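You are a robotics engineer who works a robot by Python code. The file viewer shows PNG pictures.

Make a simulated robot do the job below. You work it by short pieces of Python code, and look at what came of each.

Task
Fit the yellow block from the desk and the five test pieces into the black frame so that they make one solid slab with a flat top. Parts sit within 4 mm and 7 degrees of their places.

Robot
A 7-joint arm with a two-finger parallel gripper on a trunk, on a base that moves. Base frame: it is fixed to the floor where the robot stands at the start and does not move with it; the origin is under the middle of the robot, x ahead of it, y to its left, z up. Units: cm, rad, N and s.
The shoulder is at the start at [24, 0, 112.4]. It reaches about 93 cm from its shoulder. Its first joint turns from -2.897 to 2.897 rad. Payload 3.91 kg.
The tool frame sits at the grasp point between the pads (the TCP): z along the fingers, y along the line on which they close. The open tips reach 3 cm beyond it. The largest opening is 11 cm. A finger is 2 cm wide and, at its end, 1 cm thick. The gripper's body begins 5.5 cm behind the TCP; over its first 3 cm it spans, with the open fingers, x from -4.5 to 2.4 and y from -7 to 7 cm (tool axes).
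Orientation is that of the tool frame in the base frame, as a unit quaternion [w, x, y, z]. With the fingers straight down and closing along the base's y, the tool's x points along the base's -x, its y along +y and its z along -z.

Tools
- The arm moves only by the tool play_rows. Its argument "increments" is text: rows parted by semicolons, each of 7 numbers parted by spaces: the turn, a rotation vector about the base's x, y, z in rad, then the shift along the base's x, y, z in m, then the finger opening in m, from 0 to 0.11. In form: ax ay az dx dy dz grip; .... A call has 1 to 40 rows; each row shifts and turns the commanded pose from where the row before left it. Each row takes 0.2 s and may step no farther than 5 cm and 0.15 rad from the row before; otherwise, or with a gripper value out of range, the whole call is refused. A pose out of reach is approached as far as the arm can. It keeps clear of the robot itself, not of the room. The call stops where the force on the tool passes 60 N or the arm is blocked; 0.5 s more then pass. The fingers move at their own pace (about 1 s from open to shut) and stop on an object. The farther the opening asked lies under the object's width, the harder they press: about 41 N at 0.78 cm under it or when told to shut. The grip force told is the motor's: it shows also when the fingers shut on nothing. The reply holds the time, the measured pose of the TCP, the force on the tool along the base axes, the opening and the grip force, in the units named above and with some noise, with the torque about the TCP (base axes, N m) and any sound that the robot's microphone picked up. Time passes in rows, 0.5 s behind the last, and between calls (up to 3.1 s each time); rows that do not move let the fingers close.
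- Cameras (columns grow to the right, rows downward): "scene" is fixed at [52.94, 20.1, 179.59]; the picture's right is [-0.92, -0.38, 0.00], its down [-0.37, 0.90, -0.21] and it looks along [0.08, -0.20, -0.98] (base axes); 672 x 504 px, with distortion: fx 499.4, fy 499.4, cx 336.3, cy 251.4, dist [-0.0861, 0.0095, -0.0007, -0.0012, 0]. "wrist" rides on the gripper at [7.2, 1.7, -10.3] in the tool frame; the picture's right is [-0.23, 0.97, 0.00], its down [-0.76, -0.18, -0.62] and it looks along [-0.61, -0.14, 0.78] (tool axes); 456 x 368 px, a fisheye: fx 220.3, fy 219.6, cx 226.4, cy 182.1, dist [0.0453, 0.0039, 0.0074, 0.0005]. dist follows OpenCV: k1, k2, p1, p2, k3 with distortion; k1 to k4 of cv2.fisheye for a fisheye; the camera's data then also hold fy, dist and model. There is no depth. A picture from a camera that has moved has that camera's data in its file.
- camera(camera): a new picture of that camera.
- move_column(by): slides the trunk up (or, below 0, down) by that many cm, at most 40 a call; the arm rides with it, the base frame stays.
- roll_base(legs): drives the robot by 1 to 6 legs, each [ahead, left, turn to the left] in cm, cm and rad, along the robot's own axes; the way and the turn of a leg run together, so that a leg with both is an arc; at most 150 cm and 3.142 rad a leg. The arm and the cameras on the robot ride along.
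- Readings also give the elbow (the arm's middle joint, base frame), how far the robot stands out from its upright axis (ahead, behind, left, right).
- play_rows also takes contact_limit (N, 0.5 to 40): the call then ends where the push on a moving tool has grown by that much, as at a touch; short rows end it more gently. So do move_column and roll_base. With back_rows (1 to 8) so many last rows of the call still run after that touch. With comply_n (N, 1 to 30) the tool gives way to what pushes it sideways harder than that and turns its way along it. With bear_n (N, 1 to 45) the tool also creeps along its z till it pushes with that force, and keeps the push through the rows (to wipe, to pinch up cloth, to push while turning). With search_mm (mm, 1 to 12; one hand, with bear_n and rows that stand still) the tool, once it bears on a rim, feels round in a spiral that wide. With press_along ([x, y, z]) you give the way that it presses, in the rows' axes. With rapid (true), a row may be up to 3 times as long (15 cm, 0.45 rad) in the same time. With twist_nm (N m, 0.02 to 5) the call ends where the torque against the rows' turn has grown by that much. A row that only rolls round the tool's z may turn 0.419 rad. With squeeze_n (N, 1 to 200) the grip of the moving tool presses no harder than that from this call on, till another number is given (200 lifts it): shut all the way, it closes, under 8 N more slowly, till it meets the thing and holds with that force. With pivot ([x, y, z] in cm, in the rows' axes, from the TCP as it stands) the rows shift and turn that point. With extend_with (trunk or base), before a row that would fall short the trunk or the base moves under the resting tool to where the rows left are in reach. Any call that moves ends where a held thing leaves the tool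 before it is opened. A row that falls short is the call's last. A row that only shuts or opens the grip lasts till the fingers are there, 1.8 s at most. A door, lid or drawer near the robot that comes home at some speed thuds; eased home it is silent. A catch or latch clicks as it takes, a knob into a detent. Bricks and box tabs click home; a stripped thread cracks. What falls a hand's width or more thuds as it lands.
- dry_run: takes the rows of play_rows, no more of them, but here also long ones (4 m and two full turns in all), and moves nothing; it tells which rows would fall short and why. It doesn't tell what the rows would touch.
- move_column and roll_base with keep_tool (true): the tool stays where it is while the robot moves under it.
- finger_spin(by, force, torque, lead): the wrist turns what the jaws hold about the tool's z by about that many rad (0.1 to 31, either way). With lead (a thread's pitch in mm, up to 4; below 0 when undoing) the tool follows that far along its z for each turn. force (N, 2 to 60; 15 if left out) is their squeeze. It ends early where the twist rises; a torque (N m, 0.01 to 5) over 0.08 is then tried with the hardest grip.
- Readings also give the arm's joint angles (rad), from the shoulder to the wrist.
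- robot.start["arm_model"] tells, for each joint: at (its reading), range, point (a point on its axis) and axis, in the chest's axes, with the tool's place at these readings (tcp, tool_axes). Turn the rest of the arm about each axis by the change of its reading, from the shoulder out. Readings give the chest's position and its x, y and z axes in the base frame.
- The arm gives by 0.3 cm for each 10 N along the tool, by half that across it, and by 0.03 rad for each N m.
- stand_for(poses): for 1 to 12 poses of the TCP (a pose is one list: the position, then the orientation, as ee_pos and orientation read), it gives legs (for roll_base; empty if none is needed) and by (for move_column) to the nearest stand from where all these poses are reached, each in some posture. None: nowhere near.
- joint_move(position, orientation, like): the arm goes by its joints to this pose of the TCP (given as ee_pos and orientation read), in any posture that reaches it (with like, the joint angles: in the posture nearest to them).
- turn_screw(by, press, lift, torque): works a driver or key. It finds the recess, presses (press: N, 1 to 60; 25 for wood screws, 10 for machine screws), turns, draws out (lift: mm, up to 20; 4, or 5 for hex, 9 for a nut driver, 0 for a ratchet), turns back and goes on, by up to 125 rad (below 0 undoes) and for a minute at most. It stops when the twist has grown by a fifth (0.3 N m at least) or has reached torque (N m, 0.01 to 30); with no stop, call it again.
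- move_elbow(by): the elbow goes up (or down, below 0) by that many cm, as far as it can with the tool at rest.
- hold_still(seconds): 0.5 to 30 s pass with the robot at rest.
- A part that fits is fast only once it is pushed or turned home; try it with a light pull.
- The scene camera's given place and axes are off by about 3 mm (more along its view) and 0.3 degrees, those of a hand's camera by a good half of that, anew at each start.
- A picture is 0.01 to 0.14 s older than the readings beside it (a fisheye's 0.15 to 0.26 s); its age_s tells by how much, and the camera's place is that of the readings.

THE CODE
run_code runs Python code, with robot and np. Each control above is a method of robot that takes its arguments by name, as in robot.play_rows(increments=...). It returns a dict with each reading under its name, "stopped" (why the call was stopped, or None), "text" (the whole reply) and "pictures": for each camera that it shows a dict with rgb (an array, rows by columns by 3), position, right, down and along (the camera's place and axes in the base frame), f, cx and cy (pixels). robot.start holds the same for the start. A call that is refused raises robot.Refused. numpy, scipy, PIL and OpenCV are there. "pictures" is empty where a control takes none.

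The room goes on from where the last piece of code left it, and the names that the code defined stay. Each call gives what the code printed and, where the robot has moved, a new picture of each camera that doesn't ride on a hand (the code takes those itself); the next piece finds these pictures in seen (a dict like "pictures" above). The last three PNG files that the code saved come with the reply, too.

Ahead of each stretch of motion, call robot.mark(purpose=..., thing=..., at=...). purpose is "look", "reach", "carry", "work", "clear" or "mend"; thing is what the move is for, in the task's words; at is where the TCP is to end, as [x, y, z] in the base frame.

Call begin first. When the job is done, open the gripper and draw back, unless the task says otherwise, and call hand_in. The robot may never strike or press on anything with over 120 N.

Request:
begin()

```text
The code runs in /workdir/runs/start0.
time_s: 0.0
ee_pos: [42.79, 24.04, 109.91]
orientation: [0.0, 0.0, 1.0, 0.0]
contact_force: [-1.0, 0.4, 0.7]
wrist_torque: [-0.01, -0.01, -0.01]
gripper_width: 11.01
finger_force: 0.1
joint angles: [-1.979, 1.555, 0.974, 2.313, -1.99, -2.011, -0.422]
elbow: [12.24, 34.11, 113.66]
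trunk travel left (down, up): [-63.9, 4.3]
robot x, y, heading: [-0.14, -0.08, -0.001]
stands out: [47.7, 34.0, 41.1, 34.0]
chest position: [13.97, -0.05, 112.49]
chest axes: [[1.0, 0.0, 0.0], [0.0, 1.0, 0.0], [0.0, 0.0, 1.0]]
at 0 s; pictures: scene
```

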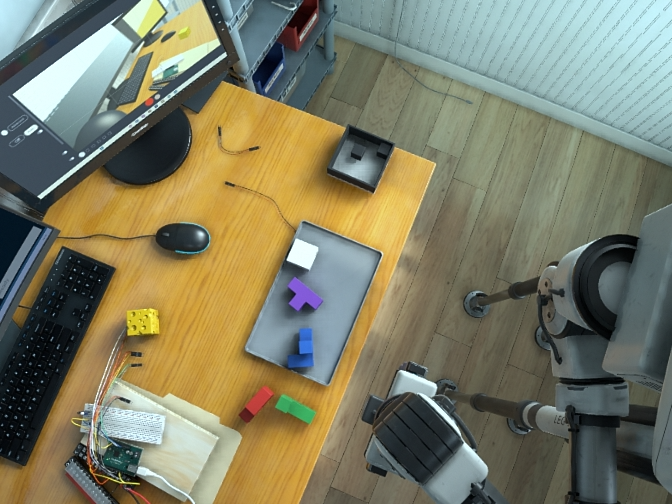

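```python
import cv2
from PIL import Image
print(robot.start.keys())
print(robot.start['arm_model'])
s=robot.camera(camera='scene'); S=s['pictures']['scene']
print({k:v for k,v in S.items() if k!='rgb'})
w=robot.camera(camera='wrist'); W=w['pictures']['wrist']
print({k:v for k,v in W.items() if k!='rgb'})
def crop(P,box,k,name):
    im=Image.fromarray(P['rgb'] if isinstance(P,dict) else P).crop(box); im=im.resize((im.width*k,im.height*k),Image.BICUBIC); im.save(name)
crop(S,(310,110,410,210),9,'a.png')
crop(S,(225,210,395,440),5,'b.png')
crop(W,(0,0,456,368),2,'c.png')
```

```text
dict_keys(['stopped', 'text', 'time_s', 'ee_pos', 'orientation', 'contact_force', 'wrist_torque', 'gripper_width', 'finger_force', 'joint angles', 'elbow', 'trunk travel left (down, up)', 'robot x, y, heading', 'stands out', 'chest position', 'chest axes', 'pictures', 'arm_model'])
{'at': [-1.97973, 1.55456, 0.9732, 2.31274, -1.98985, -2.0101, -0.42254], 'range': [[-2.86234, 2.86234], [-1.15192, 2.16421], [-2.56563, 2.56563], [0.03491, 2.56563], [-2.86234, 2.86234], [-2.00713, 2.00713], [-3.00197, 3.00197]], 'point': [[10.0, 0.0, 10.0], [10.0, 0.0, 0.0], [5.71, 9.91, -0.17], [-1.65, 34.22, 1.4], [8.62, 33.13, 7.61], [28.82, 24.03, 18.03], [28.82, 24.03, 11.03]], 'axis': [[0.0, 0.0, -1.0], [0.9176, 0.3976, 0.0], [-0.3975, 0.9174, -0.0161], [0.5216, 0.2115, -0.8266], [0.8251, -0.3715, 0.4256], [-0.4105, -0.9119, -0.0001], [0.0004, -0.0001, -1.0]], 'slides': [False, False, False, False, False, False, False], 'tcp': [28.83, 24.03, -2.47], 'tool_axes': [[-1.0, 0.0005, -0.0004], [0.0005, 1.0, -0.0001], [0.0004, -0.0001, -1.0]]}
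{'position': array([ 52.94,  20.1 , 179.59]), 'right': array([-0.9236, -0.3835,  0.    ]), 'down': array([-0.3747,  0.9023, -0.2132]), 'along': array([ 0.0818, -0.1969, -0.977 ]), 'f': 499.4, 'cx': 336.3, 'cy': 251.4, 'fy': 499.4, 'dist': array([-0.0861,  0.0095, -0.0007, -0.0012,  0.    ]), 'model': 'radial', 'age_s': 0.054}
{'position': array([ 35.49,  25.6 , 120.37]), 'right': array([ 2.287e-01,  9.735e-01, -2.000e-04]), 'down': array([ 0.7611, -0.1787,  0.6236]), 'along': array([ 0.6071, -0.1428, -0.7817]), 'f': 220.3, 'cx': 226.4, 'cy': 182.1, 'fy': 219.6, 'dist': array([0.0453, 0.0039, 0.0074, 0.0005]), 'model': 'fisheye', 'age_s': 0.189}
at 0 s; pictures: a.png, b.png, c.png
```

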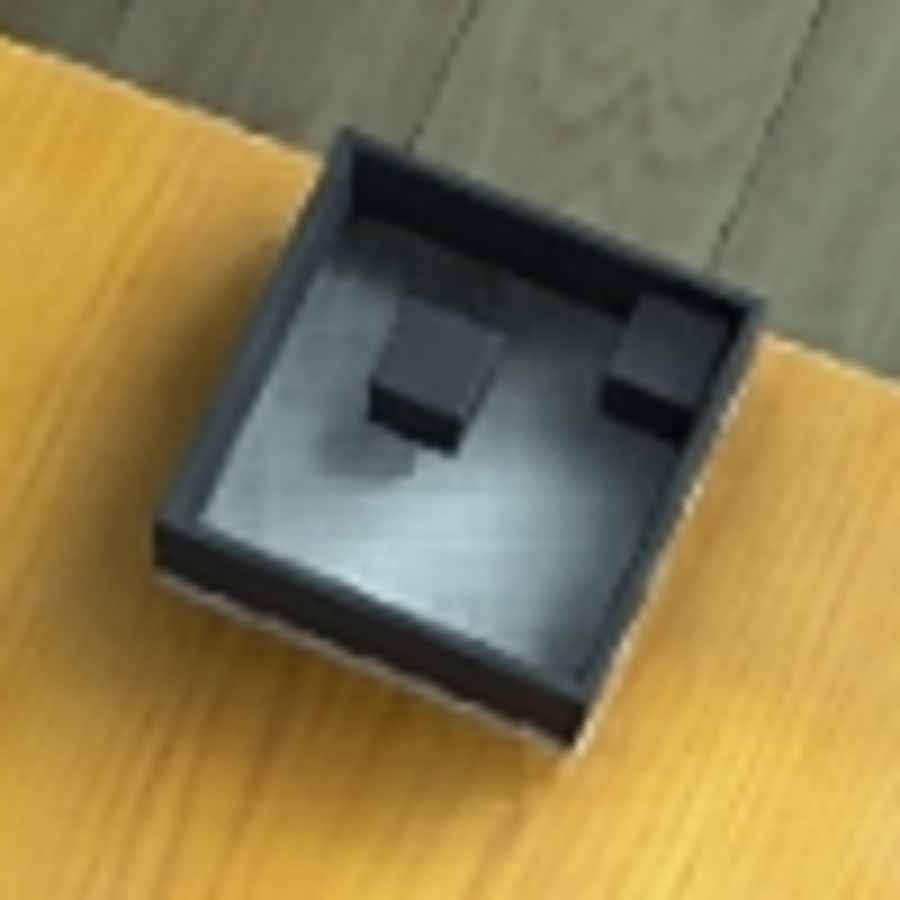

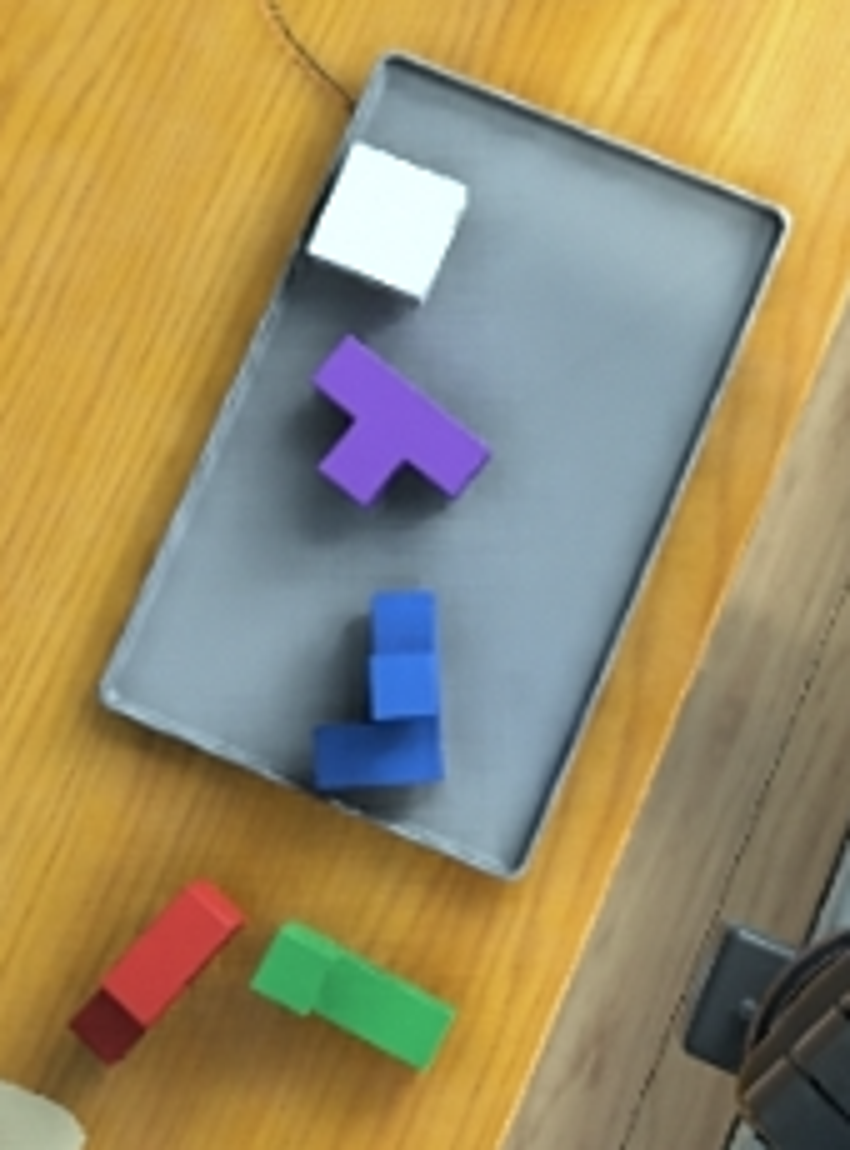

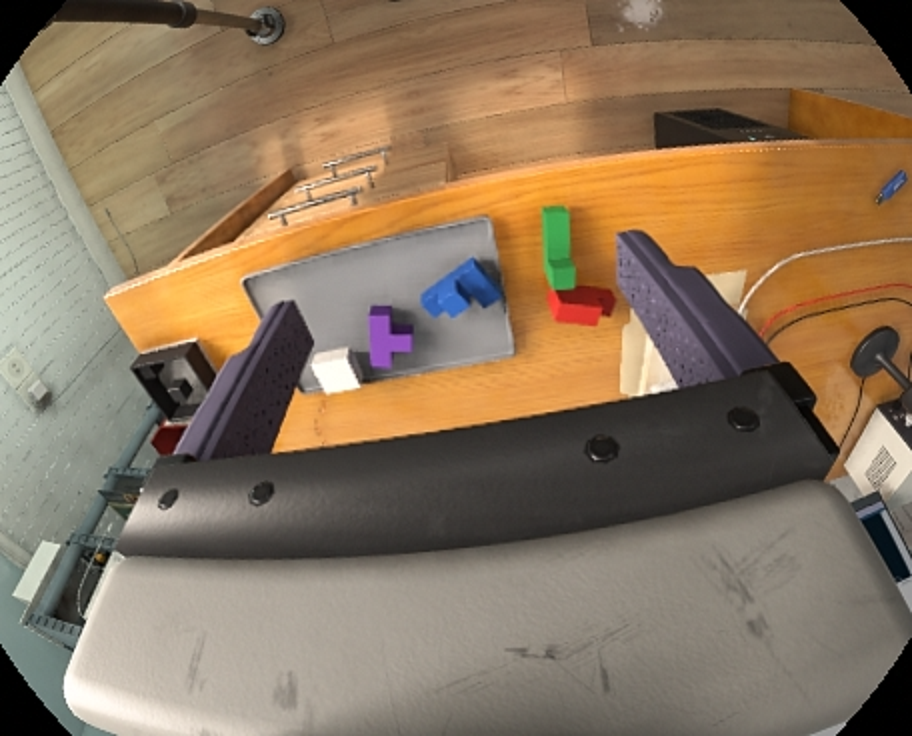

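```python
def avg(cam,n=8):
    ps=[robot.camera(camera=cam)['pictures'][cam] for i in range(n)]
    P=dict(ps[-1]); P['rgb']=np.clip(np.mean([p['rgb'].astype(float) for p in ps],0)+.5,0,255).astype(np.uint8)
    for k in ['position','right','down','along']: P[k]=np.mean([p[k] for p in ps],0)
    return P
S0=avg('scene',12); W0=avg('wrist',12)
def crop(P,box,k,name,gamma=1,grid=0):
    a=P['rgb'] if isinstance(P,dict) else P
    a=a[box[1]:box[3],box[0]:box[2]]
    a=(255*(a/255.)**gamma).astype(np.uint8)
    a=cv2.resize(a,None,fx=k,fy=k,interpolation=cv2.INTER_CUBIC)
    if grid:
        for u in range(-(-box[0]//grid)*grid,box[2],grid):
            x=int((u-box[0]+.5)*k); cv2.line(a,(x,0),(x,8),(255,255,255),1); cv2.putText(a,str(u),(x-12,20),0,.4,(255,255,255),1)
        for v in range(-(-box[1]//grid)*grid,box[3],grid):
            y=int((v-box[1]+.5)*k); cv2.line(a,(0,y),(8,y),(255,255,255),1); cv2.putText(a,str(v),(10,y+4),0,.4,(255,255,255),1)
    Image.fromarray(a).save(name); return a
crop(S0,(110,290,180,350),14,'a.png',grid=10)
crop(S0,(230,375,325,435),11,'b.png',grid=10)
crop(W0,(200,90,320,180),9,'c.png',grid=10);
```

```text
at 0 s; pictures: a.png, b.png, c.png
```

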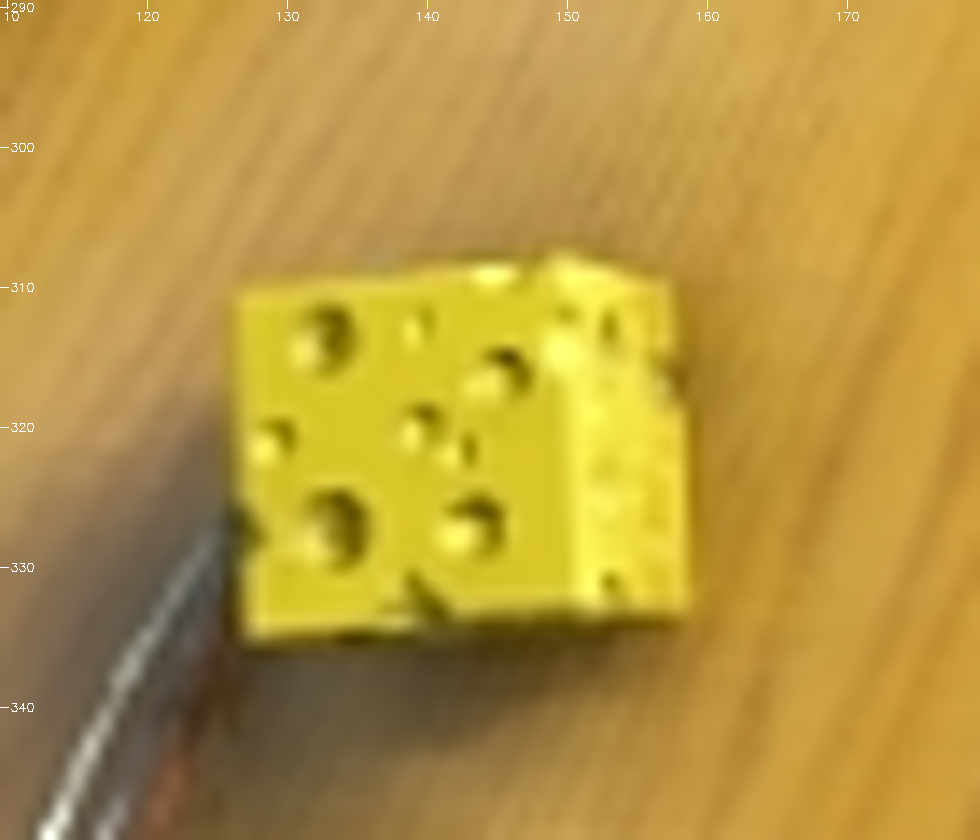

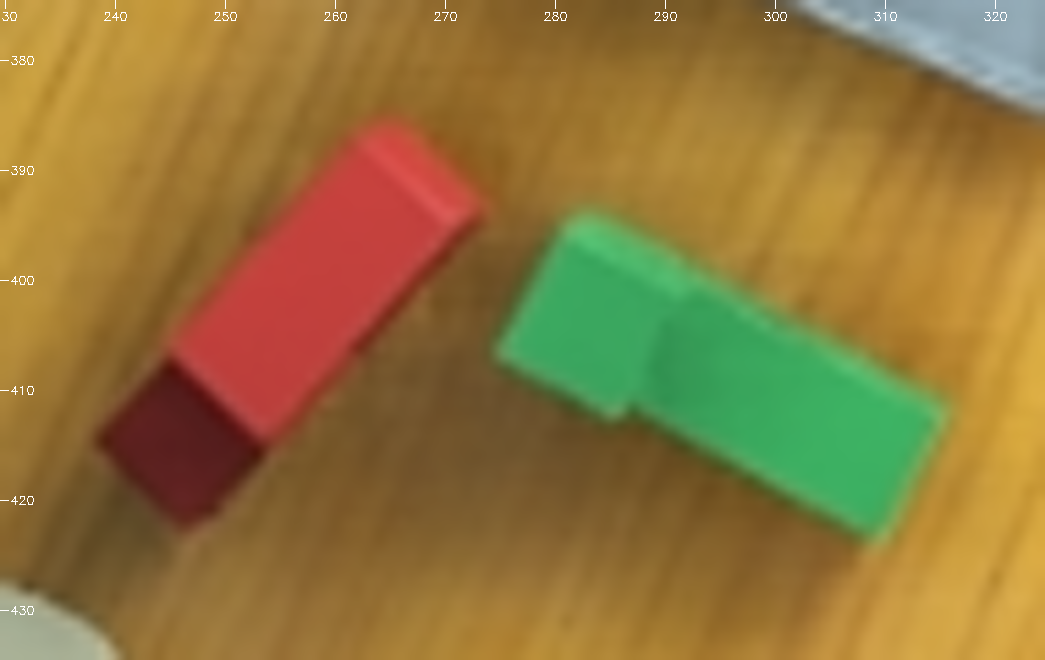

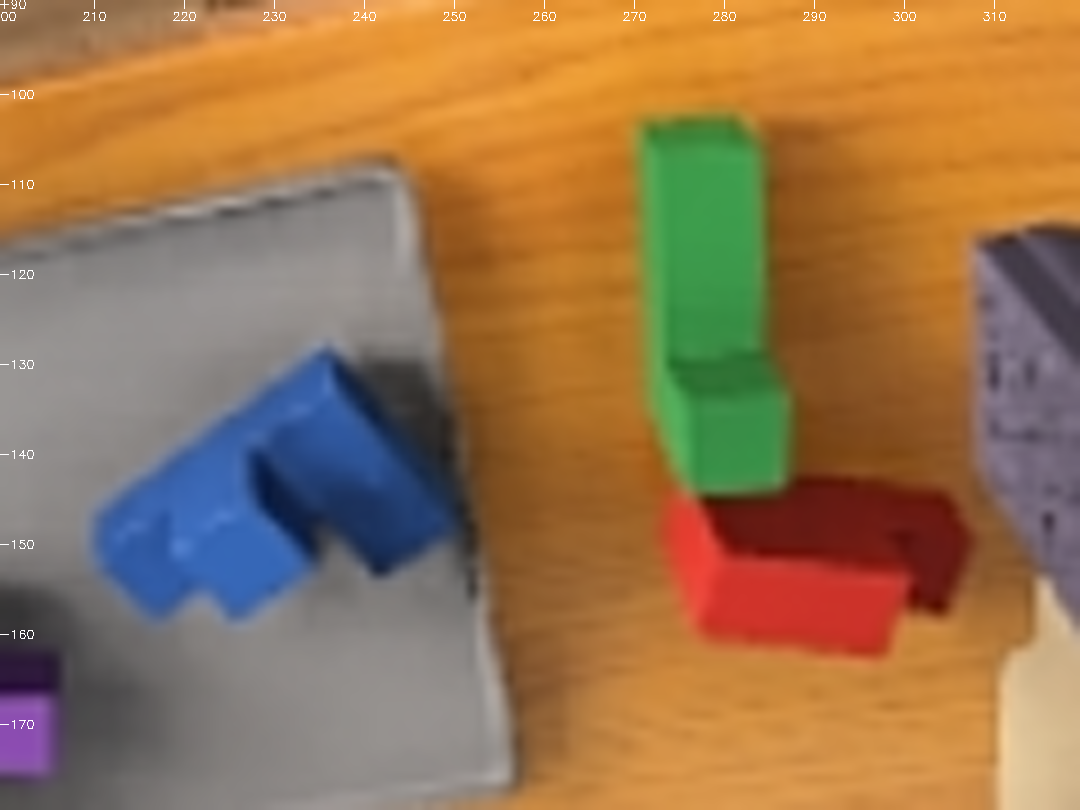

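```python
crop(S0,(275,230,335,380),7,'a.png',grid=10)
crop(S0,(320,118,402,200),13,'b.png',gamma=.6,grid=10)
crop(W0,(55,140,225,220),7,'c.png',gamma=.8,grid=10);
```

```text
at 0 s; pictures: a.png, b.png, c.png
```

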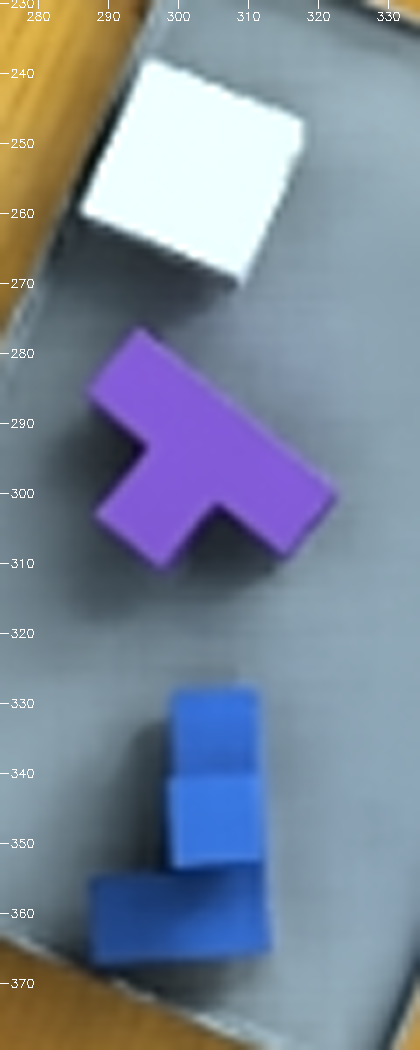

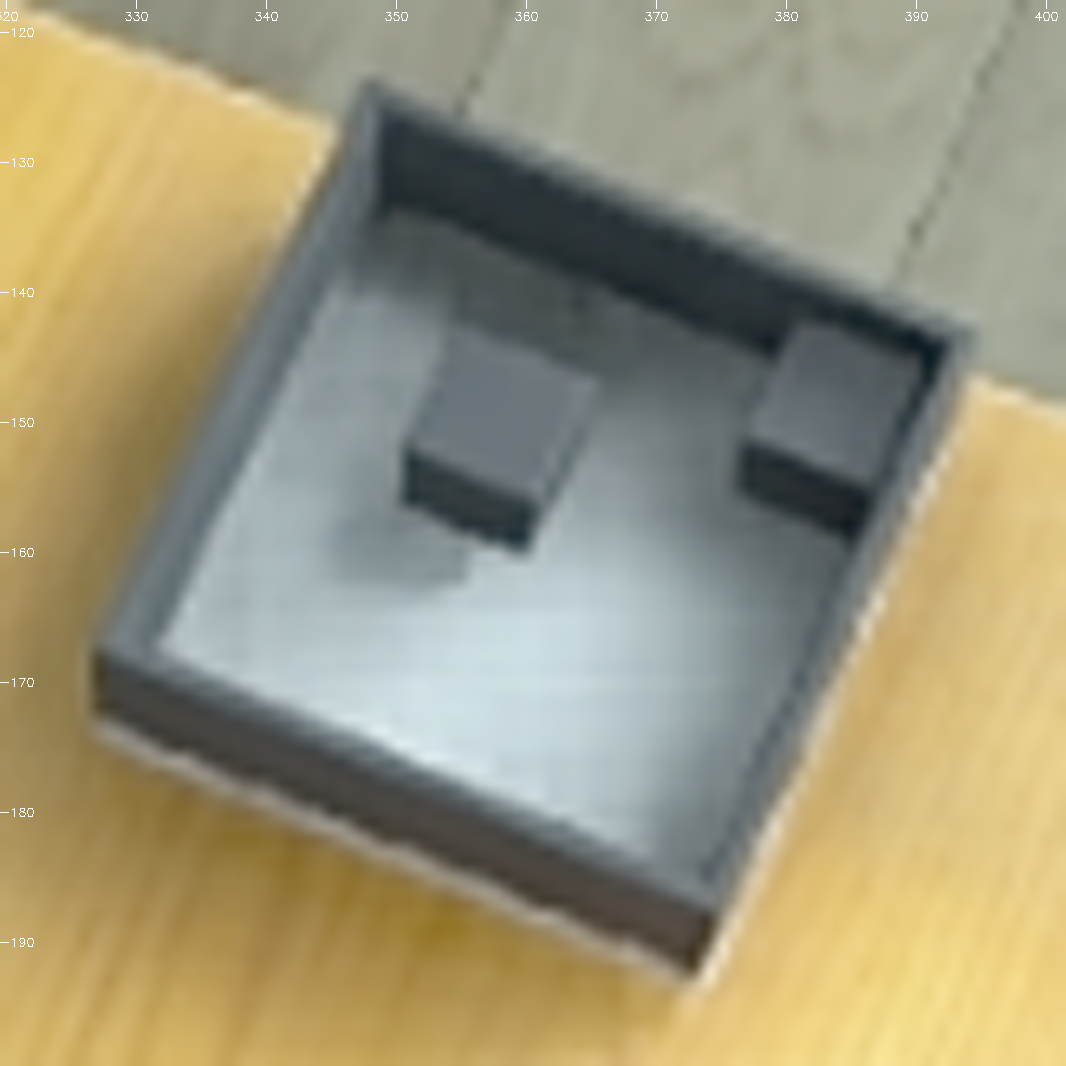

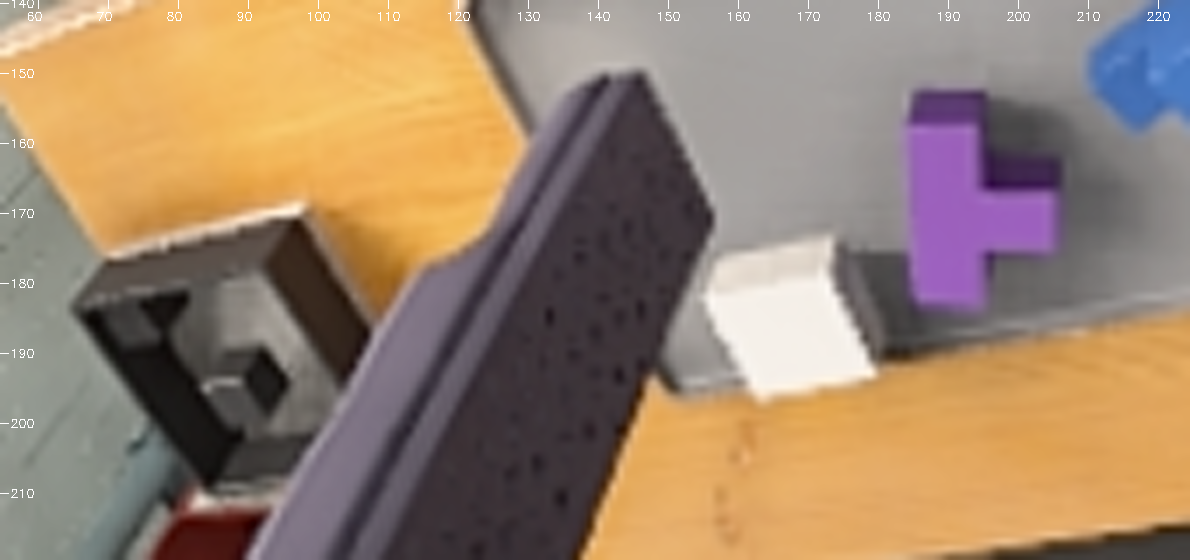

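```python
from scipy.spatial.transform import Rotation as Rot
from scipy.optimize import least_squares
def KK(P): return np.array([[P['f'],0,P['cx']],[0,P['fy'],P['cy']],[0,0,1.]])
def RR(P):
    M=np.array([P['right'],P['down'],P['along']]); U,_,V=np.linalg.svd(M); return U@V
def proj(P,X):
    X=np.atleast_2d(np.array(X,float)); c=(X-P['position'])@RR(P).T
    d=P['dist']
    if P['model']=='fisheye':
        r=np.hypot(c[:,0],c[:,1])+1e-12; th=np.arctan2(r,c[:,2]); t2=th*th
        td=th*(1+d[0]*t2+d[1]*t2**2+d[2]*t2**3+d[3]*t2**4)
        return np.c_[P['cx']+P['f']*td*c[:,0]/r,P['cy']+P['fy']*td*c[:,1]/r]
    return cv2.projectPoints(c.reshape(-1,1,3),np.zeros(3),np.zeros(3),KK(P),np.array(d))[0].reshape(-1,2)
def ray(P,uv):
    p=np.array(uv,float).reshape(-1,1,2)
    if P['model']=='fisheye': n=cv2.fisheye.undistortPoints(p,KK(P),np.array(P['dist']))
    else: n=cv2.undistortPointsIter(p,KK(P),np.array(P['dist']),None,None,(3,50,1e-9))
    n=n.reshape(-1,2); d=np.c_[n,np.ones(len(n))]@RR(P); return (d/np.linalg.norm(d,axis=1)[:,None]).squeeze()
def atz(P,uv,z):
    d=np.atleast_2d(ray(P,uv)); return (P['position']+d*((z-P['position'][2])/d[:,2])[:,None]).squeeze()
def tri(obs):
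    A=np.zeros((3,3));b=np.zeros(3)
    for P,uv in obs:
        d=ray(P,uv);M=np.eye(3)-np.outer(d,d);A+=M;b+=M@P['position']
    X=np.linalg.solve(A,b); return X,[np.round(proj(P,X)[0]-uv,1) for P,uv in obs]
np.set_printoptions(precision=2,suppress=True,linewidth=150)
pairs={'green top far-left':((274.3,406.7),(286.8,144.3)),
'green top near-left':((285.5,412.8),(287.5,132.8)),
'green low near-left':((309.3,423.8),(284.3,105.7)),
'red top a':((245,407),(298,162.5)),
'red top b':((254,415.3),(300.7,153)),
'red top c':((262,387.5),(277.5,160)),
'blue low':((287.5,367),(250,148.5)),
'blue low2':((287.2,354.8),(242,153.7)),
'blue top':((298.7,340.5),(225.7,158.7)),
'purple1':((294.3,276.3),(185,183)),
'purple2':((287,285.5),(195,184)),
'purple3':((288,303),(205.3,175.7)),
'purple4':((297.7,311),(205.7,166.7)),
'white':((286,259.7),(179.7,193.3)),
'white2':((295.8,237.7),(163.5,197)),
'frame top nr':((394.3,143),(65,183.5)),
'frame top nl':((374.5,188),(92,177)),
'frame bot nl':((373.5,193.7),(98,168.7)),
}
for k,(a,b) in pairs.items(): print(k,*tri([(S0,a),(W0,b)]))
```

```text
green top far-left [60.65 33.21 78.53] [array([-0.1,  0.4]), array([-0.4,  0.1])]
green top near-left [58.18 33.61 77.94] [array([-0.3,  1. ]), array([-0.8,  0.2])]
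green low near-left [53.04 34.12 74.96] [array([-0.2,  0.9]), array([-0.8,  0.2])]
red top a [65.89 35.47 78.79] [array([-0.1,  0.4]), array([-0.3,  0.1])]
red top b [63.66 36.29 78.41] [array([-0.1,  0.5]), array([-0.4,  0.1])]
red top c [64.39 30.77 78.45] [array([-0.1,  0.3]), array([-0.3,  0. ])]
blue low [61.54 25.17 75.9 ] [array([ 0.2, -0.3]), array([ 0.3, -0. ])]
blue low2 [62.6  23.01 75.76] [array([ 0., -0.]), array([ 0., -0.])]
blue top [61.32 19.41 78.65] [array([ 0.2, -0.2]), array([0.2, 0. ])]
purple1 [67.51  7.37 76.52] [array([ 1. , -0.9]), array([1.1, 0.2])]
purple2 [68.14  9.85 76.83] [array([ 0.7, -0.6]), array([0.7, 0.1])]
purple3 [66.56 13.06 76.31] [array([ 0.7, -0.7]), array([0.8, 0.1])]
purple4 [64.08 13.83 76.07] [array([ 0.5, -0.5]), array([0.6, 0.1])]
white [70.51  4.78 76.6 ] [array([ 1.1, -0.9]), array([1.1, 0.2])]
white2 [70.52 -0.2  76.86] [array([ 0.6, -0.4]), array([0.6, 0.1])]
frame top nr [ 58.58 -28.18  77.81] [array([ 2.4, -0.5]), array([1.6, 0.8])]
frame top nl [ 58.79 -16.75  77.94] [array([ 2.4, -0.7]), array([1.8, 0.8])]
frame bot nl [ 58.77 -16.8   74.04] [array([ 2.2, -0.7]), array([1.6, 0.7])]
at 0 s; pictures: none, as the robot has not moved
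```

```python
print(atz(S0,[(348,123.3),(394.3,143),(374.5,188),(326.5,168)],77.8))
print('cubeA',atz(S0,[(354.8,142.3),(365.5,146.7),(361,156.3),(350.5,152)],76.3))
print('cubeB',atz(S0,[(380.8,141.7),(391,146),(386.7,155.3),(376.5,151.3)],76.3))
print('blue',atz(S0,[(299,328),(311.3,327.5),(313.2,365.7),(287.5,367),(287.2,354.8)],76))
print('bluetop',atz(S0,[(298.7,340.5),(311.7,340),(312,352.6),(299,353.3)],78.5))
print('purple',atz(S0,[(294.3,276.3),(287,285.5),(288,303),(297.7,311),(315,309.7),(322.5,300.3)],76))
print('white',atz(S0,[(295.8,237.7),(286,259.7),(308.5,269.5),(318,247)],76))
print('yellow',atz(S0,[(126,310),(149.3,307.7),(150.6,333),(127,335.3)],78.3), atz(S0,[(157.3,309.7),(158.7,333.3)],73.3))
print('red',atz(S0,[(245,407),(254,415.3),(270.7,395.7),(262,387.5)],78.3),atz(S0,[(238,414.5),(246.5,423)],75.8))
print('green',atz(S0,[(274.3,406.7),(285.5,412.8),(280.7,395.7)],78.3),atz(S0,[(309.3,423.8),(315.5,412.5)],75.8))
shapes={'yellow':[(i,j,k) for i in (0,1) for j in (0,1) for k in (0,1)],
'white':[(0,0,0),(1,0,0),(0,1,0),(1,1,0)],
'purple':[(0,0,0),(1,0,0),(2,0,0),(1,1,0)],
'blue':[(0,0,0),(1,0,0),(2,0,0),(2,-1,0),(1,0,1)],
'red':[(0,0,0),(1,0,0),(2,0,0),(1,0,1),(2,0,1)],
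'green':[(0,0,0),(1,0,0),(2,0,0),(2,0,1)]}
def places(n):
    out={}
    for r in range(4):
        c=np.array(shapes[n])
        for _ in range(r): c=np.c_[-c[:,1],c[:,0],c[:,2]]
        for i in range(4):
            for j in range(4):
                for k in range(2):
                    d=c+[i,j,k]
                    if d.min()>=0 and d[:,:2].max()<4 and d[:,2].max()<2: out.setdefault(frozenset(map(tuple,d.tolist())),(r,i,j,k))
    return out
PL={n:places(n) for n in shapes}
sols=[]
def go(names,occ,cur):
    if not names: sols.append(dict(cur)); return
    for s,v in PL[names[0]].items():
        if not s&occ: go(names[1:],occ|s,cur+[(names[0],(s,v))])
go(list(shapes),frozenset([(0,0,0),(2,1,0)]),[])
for s in sols:
    print({n:v[1] for n,v in s.items()})
    for i in range(3,-1,-1):
        print('   '.join(''.join(next((n[0] for n,v in s.items() if (i,j,k) in v[0]),'#') for j in range(3,-1,-1)) for k in (0,1)))
```

```text
[[ 70.22 -28.32  77.8 ]
 [ 59.03 -27.87  77.8 ]
 [ 59.22 -16.45  77.8 ]
 [ 70.52 -16.71  77.8 ]]
cubeA [[ 67.32 -25.32  76.3 ]
 [ 64.73 -25.26  76.3 ]
 [ 64.8  -22.74  76.3 ]
 [ 67.33 -22.79  76.3 ]]
cubeB [[ 62.02 -27.7   76.3 ]
 [ 59.54 -27.62  76.3 ]
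 [ 59.62 -25.16  76.3 ]
 [ 62.06 -25.18  76.3 ]]
blue [[62.51 17.08 76.  ]
 [60.21 16.01 76.  ]
 [56.82 22.97 76.  ]
 [61.54 25.23 76.  ]
 [62.57 23.01 76.  ]]
bluetop [[61.35 19.46 78.5 ]
 [58.98 18.37 78.5 ]
 [57.95 20.64 78.5 ]
 [60.29 21.76 78.5 ]]
purple [[67.71  7.56 76.  ]
 [68.34  9.93 76.  ]
 [66.67 13.22 76.  ]
 [64.15 13.97 76.  ]
 [60.94 12.34 76.  ]
 [60.27  9.94 76.  ]]
white [[70.75 -0.23 76.  ]
 [70.75  4.97 76.  ]
 [65.52  5.07 76.  ]
 [65.57 -0.17 76.  ]]
yellow [[96.59 27.66 78.3 ]
 [92.29 25.32 78.3 ]
 [89.72 29.82 78.3 ]
 [94.04 32.18 78.3 ]] [[92.42 25.27 73.3 ]
 [89.89 29.67 73.3 ]]
red [[65.97 35.46 78.3 ]
 [63.69 36.22 78.3 ]
 [62.18 31.5  78.3 ]
 [64.41 30.73 78.3 ]] [[66.98 37.74 75.8 ]
 [64.73 38.58 75.8 ]]
green [[60.68 33.16 78.3 ]
 [58.18 33.37 78.3 ]
 [60.36 30.74 78.3 ]] [[53.07 33.82 75.8 ]
 [52.78 31.32 75.8 ]]
{'yellow': (0, 1, 2, 0), 'white': (0, 0, 0, 1), 'purple': (1, 3, 0, 1), 'blue': (2, 3, 0, 0), 'red': (1, 0, 1, 0), 'green': (1, 3, 1, 0)}
gggb   gppp
yy#b   yypb
yybb   yyww
rrr#   rrww
at 0 s; pictures: none, as the robot has not moved
```

```python
R0=Rot.from_quat([0,1,0,0])
def Rpsi(psi): return Rot.from_euler('z',psi,degrees=True)*R0
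def quat(R): q=R.as_quat(); return [q[3],q[0],q[1],q[2]]
def Rq(q): return Rot.from_quat([q[1],q[2],q[3],q[0]])
r=robot.camera(camera='wrist'); print({k:v for k,v in r.items() if k not in('pictures',)})
p0=np.array(robot.start['ee_pos'])
k=3;a=cv2.resize(W0['rgb'],None,fx=k,fy=k,interpolation=cv2.INTER_CUBIC)
for sy in(-1,1):
    for x in(-1,1):
        for y in (5.5,6.5):
          for z in (3,0,-3):
            uv=proj(W0,p0+R0.apply([x,sy*y,z]))[0]; cv2.circle(a,tuple(((uv+.5)*k).astype(int)),2,(0,255,0) if y==5.5 else (0,255,255),-1)
Image.fromarray(a).save('a.png')
poses=[[59.6,20,80.3]+quat(Rpsi(26)),[66,-26.5,80.5]+quat(Rpsi(88.5)),[93.2,28.7,80.3]+quat(Rpsi(29)),[93.2,28.7,88]+quat(Rpsi(29)),[64.8,-19.8,80.5]+quat(Rpsi(-1.5)),[59.3,32,80.3]+quat(Rpsi(-5)),[64,33.5,80.3]+quat(Rpsi(71)),[61,-19.8,80.5]+quat(Rpsi(-91.5)),[65,11,78]+quat(Rpsi(-18)),[68,2.4,78]+quat(Rpsi(0))]
print(robot.stand_for(poses=[[float(x) for x in p] for p in poses]))
```

```text
{'stopped': None, 'text': 'taken', 'taken': ''}
{'stopped': None, 'text': 'legs: [[7.5, 15.0, 0.0]]\nby: 0.0', 'legs': [[7.5, 15.0, 0.0]], 'by': 0.0, 'pictures': {}}
at 0 s; pictures: scene, a.png
```

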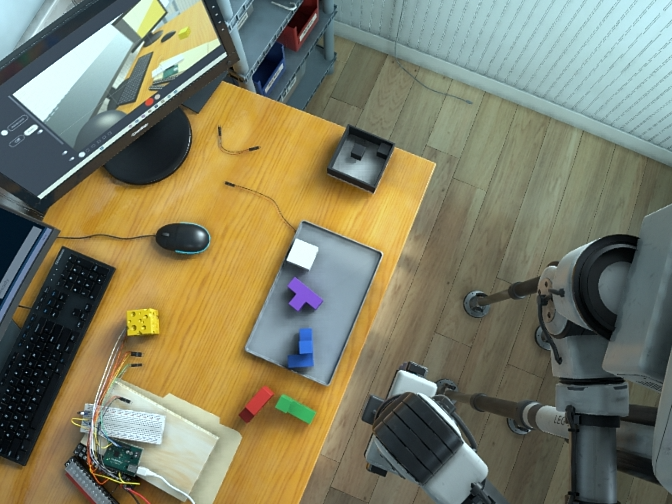

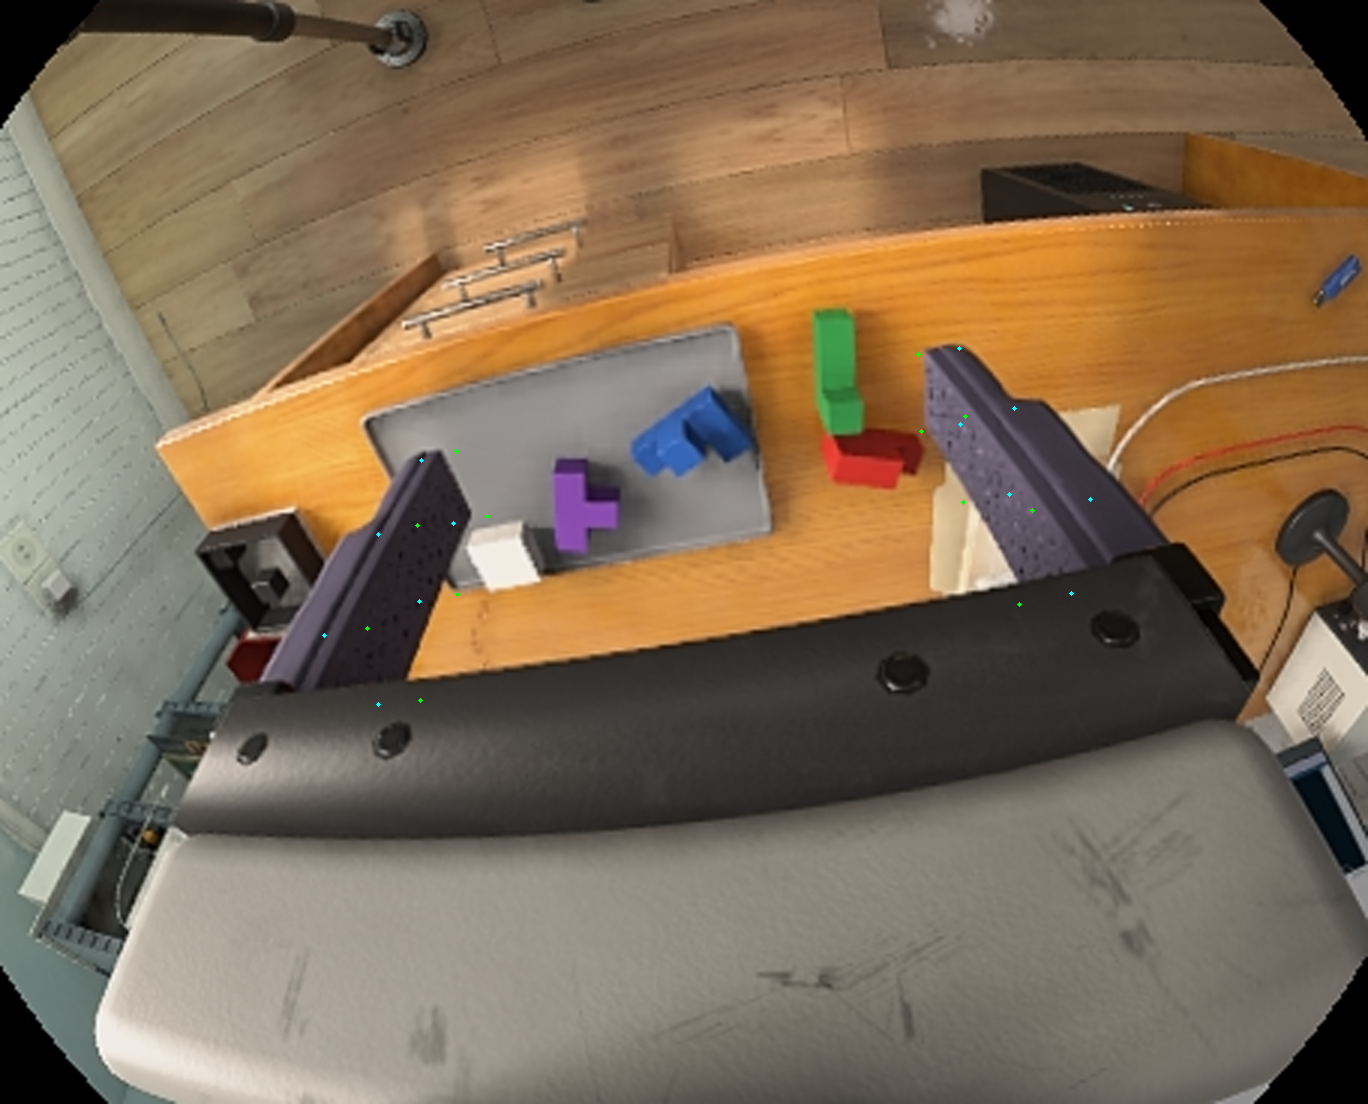

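```python
AM=robot.start['arm_model']; q0=np.array(AM['at']); lim=np.array(AM['range'])
def fk(q):
    R=Rot.identity(); t=np.zeros(3); pts=[]
    for i in range(7):
        p=np.array(AM['point'][i]); a=np.array(AM['axis'][i]); a=a/np.linalg.norm(a)
        Ri=Rot.from_rotvec(a*(q[i]-q0[i])); ti=p-Ri.apply(p)
        pts.append((R.apply(p)+t,R.apply(a)))
        t=R.apply(ti)+t; R=R*Ri
    return R.apply(AM['tcp'])+t, R*Rot.from_matrix(np.array(AM['tool_axes']).T), pts
def track(q,chest,p,psi0,psi1,n=25):
    ps,_,_=fk(q); pe=np.array(p)-chest
    for s in list(np.linspace(0,1,n))+[1]*5:
        pt=ps+(pe-ps)*s; Rt=Rpsi(psi0+(psi1-psi0)*s)
        for it in range(2):
            x,R,pts=fk(q); e=np.r_[(pt-x)/30,(Rt*R.inv()).as_rotvec()]
            J=np.array([np.r_[np.cross(a,x-pp)/30,a] for pp,a in pts]).T
            Jp=J.T@np.linalg.inv(J@J.T+1e-3*np.eye(6))
            u=(q-lim.mean(1))/(np.ptp(lim,axis=1)/2)
            q=np.clip(q+Jp@e-(np.eye(7)-Jp@J)@(0.1*u**3),lim[:,0],lim[:,1])
    x,R,pts=fk(q); return q,np.linalg.norm(x-pe),(Rt*R.inv()).magnitude(),pts[3][0]+chest
print('feet',atz(S0,[(477,304),(520,423),(543,335)],2)); print('desk',atz(S0,[(436,162),(298,503),(225,82)],73.3))
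chest=np.array([21.5,15,112.5]); q=q0.copy(); ps=0
for n,p,psi in [('blue',[59.6,20,80.3],26),('pl',[66,-26.5,80.5],88.5),('red',[64,33.5,80.3],160),('pl',[61,-19.8,80.5],-1.5),('green',[59.3,32,80.3],-95),('pl',[68.5,-18.5,80.5],-1.5),('yellow',[93.2,28.7,80.3],29),('pl',[64.8,-19.8,80.5],-1.5),('purple',[65,11,78],-18),('pl',[67,-24,80.5],88.5),('white',[68,2.4,78],0),('pl',[62,-25,81],-1.5)]:
    q,e,a,el=track(q,chest,p,ps,psi); ps=psi; print(n,psi,q,round(e,2),round(a,3),el)
```

```text
feet [[ 13.75 -17.21   2.  ]
 [-14.31  16.08   2.  ]
 [-12.24 -15.77   2.  ]]
desk [[ 48.82 -29.33  73.3 ]
 [ 49.09  49.31  73.3 ]
 [102.21 -29.35  73.3 ]]
blue 26 [-1.42  1.45  1.94  2.46 -1.2  -1.44 -1.53] 0.0 0.0 [ 39.92  49.73 106.9 ]
pl 88.5 [ 0.12  0.94  1.21  1.6  -0.91 -1.88 -3.  ] 0.01 0.04 [60.64  8.17 92.18]
red 160 [-1.71  0.72  1.49  2.19 -0.84 -2.01 -3.  ] 1.33 0.079 [31.69 39.18 85.59]
pl -1.5 [-0.13  1.28  1.67  1.92 -1.26 -1.58 -1.78] 0.0 0.0 [ 66.04  16.01 101.78]
green -95 [-1.69  1.58  1.95  2.34 -1.31 -1.29  0.97] 0.0 0.0 [ 30.61  51.16 111.69]
pl -1.5 [-0.18  1.28  1.63  1.76 -1.28 -1.57 -1.57] 0.0 0.0 [ 66.03  17.58 102.01]
yellow 29 [-0.8   1.3   1.5   1.15 -1.3  -1.53 -0.85] 0.0 0.0 [ 58.21  37.57 103.26]
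pl -1.5 [-0.14  1.28  1.65  1.83 -1.27 -1.57 -1.67] 0.0 0.0 [ 66.12  16.33 102.08]
purple -18 [-1.05  1.42  1.93  2.28 -1.21 -1.4  -0.98] 0.0 0.0 [ 52.06  43.99 105.77]
pl 88.5 [ 0.03  0.97  1.28  1.65 -0.96 -1.85 -3.  ] 0.01 0.041 [61.59 10.82 92.85]
white 0 [-0.79  1.31  1.83  2.13 -1.21 -1.5  -1.39] 0.0 0.0 [ 58.27  37.04 102.2 ]
pl -1.5 [ 0.02  1.31  1.63  1.75 -1.3  -1.56 -1.75] 0.0 0.0 [ 66.14  10.91 102.91]
at 0 s; pictures: none, as the robot has not moved
```

```python
ps=[robot.camera(camera='wrist')['pictures']['wrist'] for i in range(5)]
with np.printoptions(precision=4):
    for p in ps: print(p['position'],p['right'],p['along'])
src='''
from scipy.ndimage import map_coordinates
import itertools
def vox_edges(cells):
    cs=set(cells); out=[]; lo=np.min(cells,0); hi=np.max(cells,0)
    for ax in range(3):
        b,c=[(1,2),(0,2),(0,1)][ax]
        for v in itertools.product(*[range(lo[k],hi[k]+2) for k in range(3)]):
            f=[];e=[]
            for db in(-1,0):
                for dc in(-1,0):
                    w=list(v); w[b]+=db; w[c]+=dc; s=np.zeros(3); s[b]=2*db+1; s[c]=2*dc+1
                    (f if tuple(w) in cs else e).append(s)
            if len(f)==1: out.append((np.array(v,float),ax,f[0]))
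            if len(f)==3: out.append((np.array(v,float),ax,-e[0]))
    return out
ORG={'yellow':(1,1),'white':(1,1),'purple':(1.5,1),'blue':(1.5,.5),'red':(2,.5),'green':(2.5,.5)}
TS=[.2,.4,.6,.8]
SAMP={}
for n in shapes:
    L=[];O=[];T=[]
    for v,ax,s in vox_edges(shapes[n]):
        for t in TS: L.append(v+np.eye(3)[ax]*t-[*ORG[n],0]); O.append(s*[1,1,0]); T.append(np.eye(3)[ax])
    SAMP[n]=(np.array(L),np.array(O),np.array(T))
def rect(cx,cy,hx,hy,z,n):
    X=[];T=[]
    for t in np.linspace(-1,1,n+2)[1:-1]:
        for s in(-1,1):
            X+= [(cx+t*hx,cy+s*hy,z),(cx+s*hx,cy+t*hy,z)]; T+=[(1,0,0),(0,1,0)]
    return X,T
def verts(cx,cy,h,z0,z1,n):
    X=[(cx+a*h,cy+b*h,z) for a in(-1,1) for b in(-1,1) for z in np.linspace(z0,z1,n+2)[1:-1]]
    return X,[(0,0,1)]*len(X)
def local(n,G):
    p,g,h=G['dim']
    if n=='frame':
        hi,ho,H,cw,ch=G['fdim']; X=[];T=[]
        for a,b in [rect(0,0,hi,hi,H,16),rect(0,0,ho,ho,H,16),rect(0,0,hi,hi,0,16),rect(0,0,ho,ho,0,16),verts(0,0,ho,0,H,5),
                    rect(.5*p,-.5*p,cw,cw,ch,4),rect(.5*p,-.5*p,cw,cw,0,4),verts(.5*p,-.5*p,cw,0,ch,4),
                    rect(-1.5*p,-1.5*p,cw,cw,ch,4),rect(-1.5*p,-1.5*p,cw,cw,0,4),verts(-1.5*p,-1.5*p,cw,0,ch,4)]: X+=a;T+=b
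        return np.array(X),np.array(T,float)
    L,O,T=SAMP[n]
    if n=='yellow': return L*G['ydim']/2,T
    return L*[p,p,h]+O*g/2,T
def boxes(n,G):
    p,g,h=G['dim']; e=.03
    if n=='frame':
        hi,ho,H,cw,ch=G['fdim']
        B=[((-ho,-ho,0),(-hi,ho,H)),((hi,-ho,0),(ho,ho,H)),((-ho,-ho,0),(ho,-hi,H)),((-ho,hi,0),(ho,ho,H)),((.5*p-cw,-.5*p-cw,0),(.5*p+cw,-.5*p+cw,ch)),((-1.5*p-cw,-1.5*p-cw,0),(-1.5*p+cw,-1.5*p+cw,ch))]
    elif n=='yellow': d=G['ydim']; B=[((-d[0]/2,-d[1]/2,0),(d[0]/2,d[1]/2,d[2]))]
    else:
        B=[];cs=shapes[n]
        for a in cs:
            for b in cs:
                if sum(np.abs(np.subtract(b,a)))==1 and sum(b)>sum(a):
                    B.append(((np.array(a)-[*ORG[n],0])*[p,p,h]+[g/2,g/2,0],(np.array(b)+1-[*ORG[n],0])*[p,p,h]-[g/2,g/2,0]))
    return [(np.array(a)+e,np.array(b)-e) for a,b in B]
def hit(o,X,B):
    d=X-o; d=np.where(np.abs(d)<1e-9,1e-9,d); m=np.zeros(len(X),bool)
    for a,b in B:
        t1=(a-o)/d;t2=(b-o)/d; tn=np.minimum(t1,t2).max(1); tf=np.maximum(t1,t2).min(1)
        m|=(tn<tf)&(tn<1)&(tf>0)
    return m
def toolpose(V,G):
    d=G[V['id']]; return V['p']+d[:3],Rot.from_rotvec(np.radians(d[3:]))*V['R']
def camof(V,G):
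    P=dict(V['P'])
    if P['model']=='fisheye':
        p,R=toolpose(V,G); d=G['wcam']
        P['position']=p+R.apply(CAMP+d[:3]); M=(R*Rot.from_rotvec(np.radians(d[3:]))).apply(CAMR)
    else:
        d=G['scam']; P['position']=P['position']+d[:3]; M=Rot.from_rotvec(np.radians(d[3:])).apply(RR(P))
    P['right'],P['down'],P['along']=M; return P
def opose(key,V,G):
    v=G[key]; R=Rot.from_euler('z',v[3],degrees=True)
    if len(v)==6: R=Rot.from_rotvec(np.radians([v[4],v[5],0]))*R
    if '_h' in key:
        p,Rt=toolpose(V,G); Rh=Rt*R0.inv(); return p+Rh.apply(v[:3]),Rh*R
    return v[:3],R
def nm(key): return key.split('_')[0]
def visible(V,G,X,uv):
    P=camof(V,G); o=P['position']; H,Wd=P['rgb'].shape[:2]
    bad=(uv[:,0]<5)|(uv[:,1]<5)|(uv[:,0]>Wd-6)|(uv[:,1]>H-6)
    for k in V['objs']+V.get('occ',[]):
        t,R=opose(k,V,G); bad|=hit(R.inv().apply(o-t),R.inv().apply(X-t),boxes(nm(k),G))
    if P['model']=='fisheye':
        p,R=toolpose(V,G); w=V['w']/2+V.get('fm',0)
        B=[]
        for s in(-1,1):
            for (y0,y1,z0,z1) in[(w,w+1.5,0,3.25),(w,w+2.2,-6,.8)]:
                B.append((np.array([-1.3,min(s*y0,s*y1),z0]),np.array([1.3,max(s*y0,s*y1),z1])))
        bad|=hit(R.inv().apply(o-p),R.inv().apply(X-p),B)
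        bad|=uv[:,1]>np.interp(uv[:,0],[0,60,78,140,230,320,395,456],[280,270,224,223,213,194,176,240])
        bad|=np.hypot(uv[:,0]-226,uv[:,1]-182)>255
    for (a,b,c,d) in V.get('mask',[]): bad|=(uv[:,0]>a)&(uv[:,0]<c)&(uv[:,1]>b)&(uv[:,1]<d)
    return ~bad
def measure(V,G,rad):
    P=camof(V,G); im=P['rgb'].astype(float); M={}
    for k in V['objs']:
        L,T=local(nm(k),G); t,R=opose(k,V,G); X=R.apply(L)+t; uv=proj(P,X)
        tg=proj(P,X+R.apply(T)*.05)-uv; sc=np.linalg.norm(tg,axis=1)/.05; tg/=np.linalg.norm(tg,axis=1)[:,None]; nr=tg[:,::-1]*[1,-1]
        vis=visible(V,G,X,uv); idx=np.where(vis&(sc>2))[0]
        if not len(idx): continue
        s=np.arange(-rad-1,rad+1.01,.25); tt=np.array([-1,0,1.])
        pts=uv[idx,None,None]+s[None,:,None,None]*nr[idx,None,None]+tt[None,None,:,None]*tg[idx,None,None]
        pr=np.stack([map_coordinates(im[...,c],[pts[...,1],pts[...,0]],order=1,mode='nearest').mean(2) for c in range(3)],-1)
        gr=np.linalg.norm(pr[:,4:]-pr[:,:-4],axis=2); ss=s[2:-2]; o=[]
        for a,i in enumerate(idx):
            g=gr[a]; pk=[j for j in range(2,len(g)-2) if g[j]>=g[j-1] and g[j]>g[j+1] and g[j]>7]
            if not pk: continue
            j=max(pk,key=lambda j:g[j]*np.exp(-.5*(ss[j]/(rad*.7))**2))
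            lo=j;hi=j
            while lo>0 and g[j]*.6<g[lo-1]<=g[lo]*1.02: lo-=1
            while hi<len(g)-1 and g[j]*.6<g[hi+1]<=g[hi]*1.02: hi+=1
            wv=g[lo:hi+1]-.6*g[j]; d=(wv*ss[lo:hi+1]).sum()/wv.sum()
            dd=uv[vis]-uv[i]; near=(np.abs(dd@nr[i])<1.8)&(np.abs(dd@tg[i])<max(2,sc[i]*.4))&(np.abs(tg[vis]@tg[i])>.9)&(np.linalg.norm(np.cross(L[vis]-L[i],T[i]),axis=1)>.2)
            o.append((i,*(uv[i]+d*nr[i]),*nr[i],min(1,g[j]/30)*(.3 if near.any() else 1)))
        if o: M[k]=np.array(o)
    V['M']=M
def resid(V,G):
    P=camof(V,G); r=[]
    for k,m in V['M'].items():
        L,_=local(nm(k),G); t,R=opose(k,V,G); uv=proj(P,R.apply(L[m[:,0].astype(int)])+t)
        r.append(((uv-m[:,1:3])*m[:,3:5]).sum(1)*m[:,5])
    return np.concatenate(r) if r else np.zeros(0)
def fit(views,keys,rads=(3,2,1.5),show=True):
    sz=np.cumsum([0]+[len(G[k]) for k in keys])
    def un(x):
        H=dict(G)
        for i,k in enumerate(keys): H[k]=x[sz[i]:sz[i+1]]
        return H
    cache={}
    def f(x):
        H=un(x); r=[]
        for V in views:
            dep=['dim','fdim','ydim']+V['objs']+(['wcam',V['id']] if 'p' in V else ['scam'])
            ck=(V['id'],np.concatenate([H[k] for k in dep]).tobytes())
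            if ck not in cache:
                e=resid(V,H)/.4; cache[ck]=np.sign(e)*np.sqrt(np.log1p(e*e))*.6
            r.append(cache[ck])
        for k in keys:
            if k in PR: r.append((H[k]-PR[k][0])/PR[k][1])
            else: r.append((H[k]-G[k])/5)
        return np.concatenate(r)
    for rad in rads:
        cache.clear()
        for V in views: measure(V,G,rad)
        s=least_squares(f,np.concatenate([G[k] for k in keys]),max_nfev=8); G.update(un(s.x))
    sd=np.sqrt(np.diag(np.linalg.inv(s.jac.T@s.jac)))
    if show:
        with np.printoptions(precision=3):
            for i,k in enumerate(keys): print(k,G[k],'+-',sd[sz[i]:sz[i+1]])
        print([(V['id'],len(resid(V,G)),round(float(np.median(np.abs(resid(V,G)))),2)) for V in views])
def overlay(V,box,k,name,gamma=1):
    P=camof(V,G); a=crop(P,box,k,name,gamma).copy()
    for key in V['objs']:
        L,T=local(nm(key),G); t,R=opose(key,V,G); X=R.apply(L)+t; uv=proj(P,X); vis=visible(V,G,X,uv)
        u0=proj(P,X-R.apply(T)*.1);u1=proj(P,X+R.apply(T)*.1)
        for i in np.where(vis)[0]:
            cv2.line(a,tuple((((u0[i]-box[:2]+.5)*k-.5)*16).astype(int).tolist()),tuple((((u1[i]-box[:2]+.5)*k-.5)*16).astype(int).tolist()),(0,255,255) if nm(key) not in('white',) else (255,0,0),1,cv2.LINE_AA,4)
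    Image.fromarray(a).save(name)
def wview(id,P,w,objs):
    M=RR(P); R=Rot.from_matrix(M.T@CAMR); p=P['position']-R.apply(CAMP)
    G[id]=np.zeros(6); PR[id]=(np.zeros(6),np.array([.02]*3+[.04]*3))
    return dict(id=id,P=P,p=p,R=R,w=w,objs=list(objs))
'''
exec(src)
print(R0.inv().apply(W0['position']-p0)); 
with np.printoptions(precision=4): print(R0.inv().apply(RR(W0)))
print(robot.start['pictures'].keys())
```

```text
[ 35.49  25.6  120.37] [ 0.2287  0.9735 -0.0002] [ 0.6071 -0.1428 -0.7817]
[ 35.49  25.6  120.37] [ 0.2287  0.9735 -0.0002] [ 0.6071 -0.1428 -0.7817]
[ 35.49  25.6  120.37] [ 0.2287  0.9735 -0.0002] [ 0.6071 -0.1428 -0.7817]
[ 35.49  25.6  120.37] [ 0.2287  0.9735 -0.0002] [ 0.6071 -0.1428 -0.7817]
[ 35.49  25.6  120.37] [ 0.2287  0.9735 -0.0002] [ 0.6071 -0.1428 -0.7817]
[  7.3    1.56 -10.46]
[[-0.2287  0.9735  0.0002]
 [-0.761  -0.1787 -0.6236]
 [-0.6071 -0.1428  0.7817]]
dict_keys(['scene', 'wrist'])
at 0 s; pictures: none, as the robot has not moved
```

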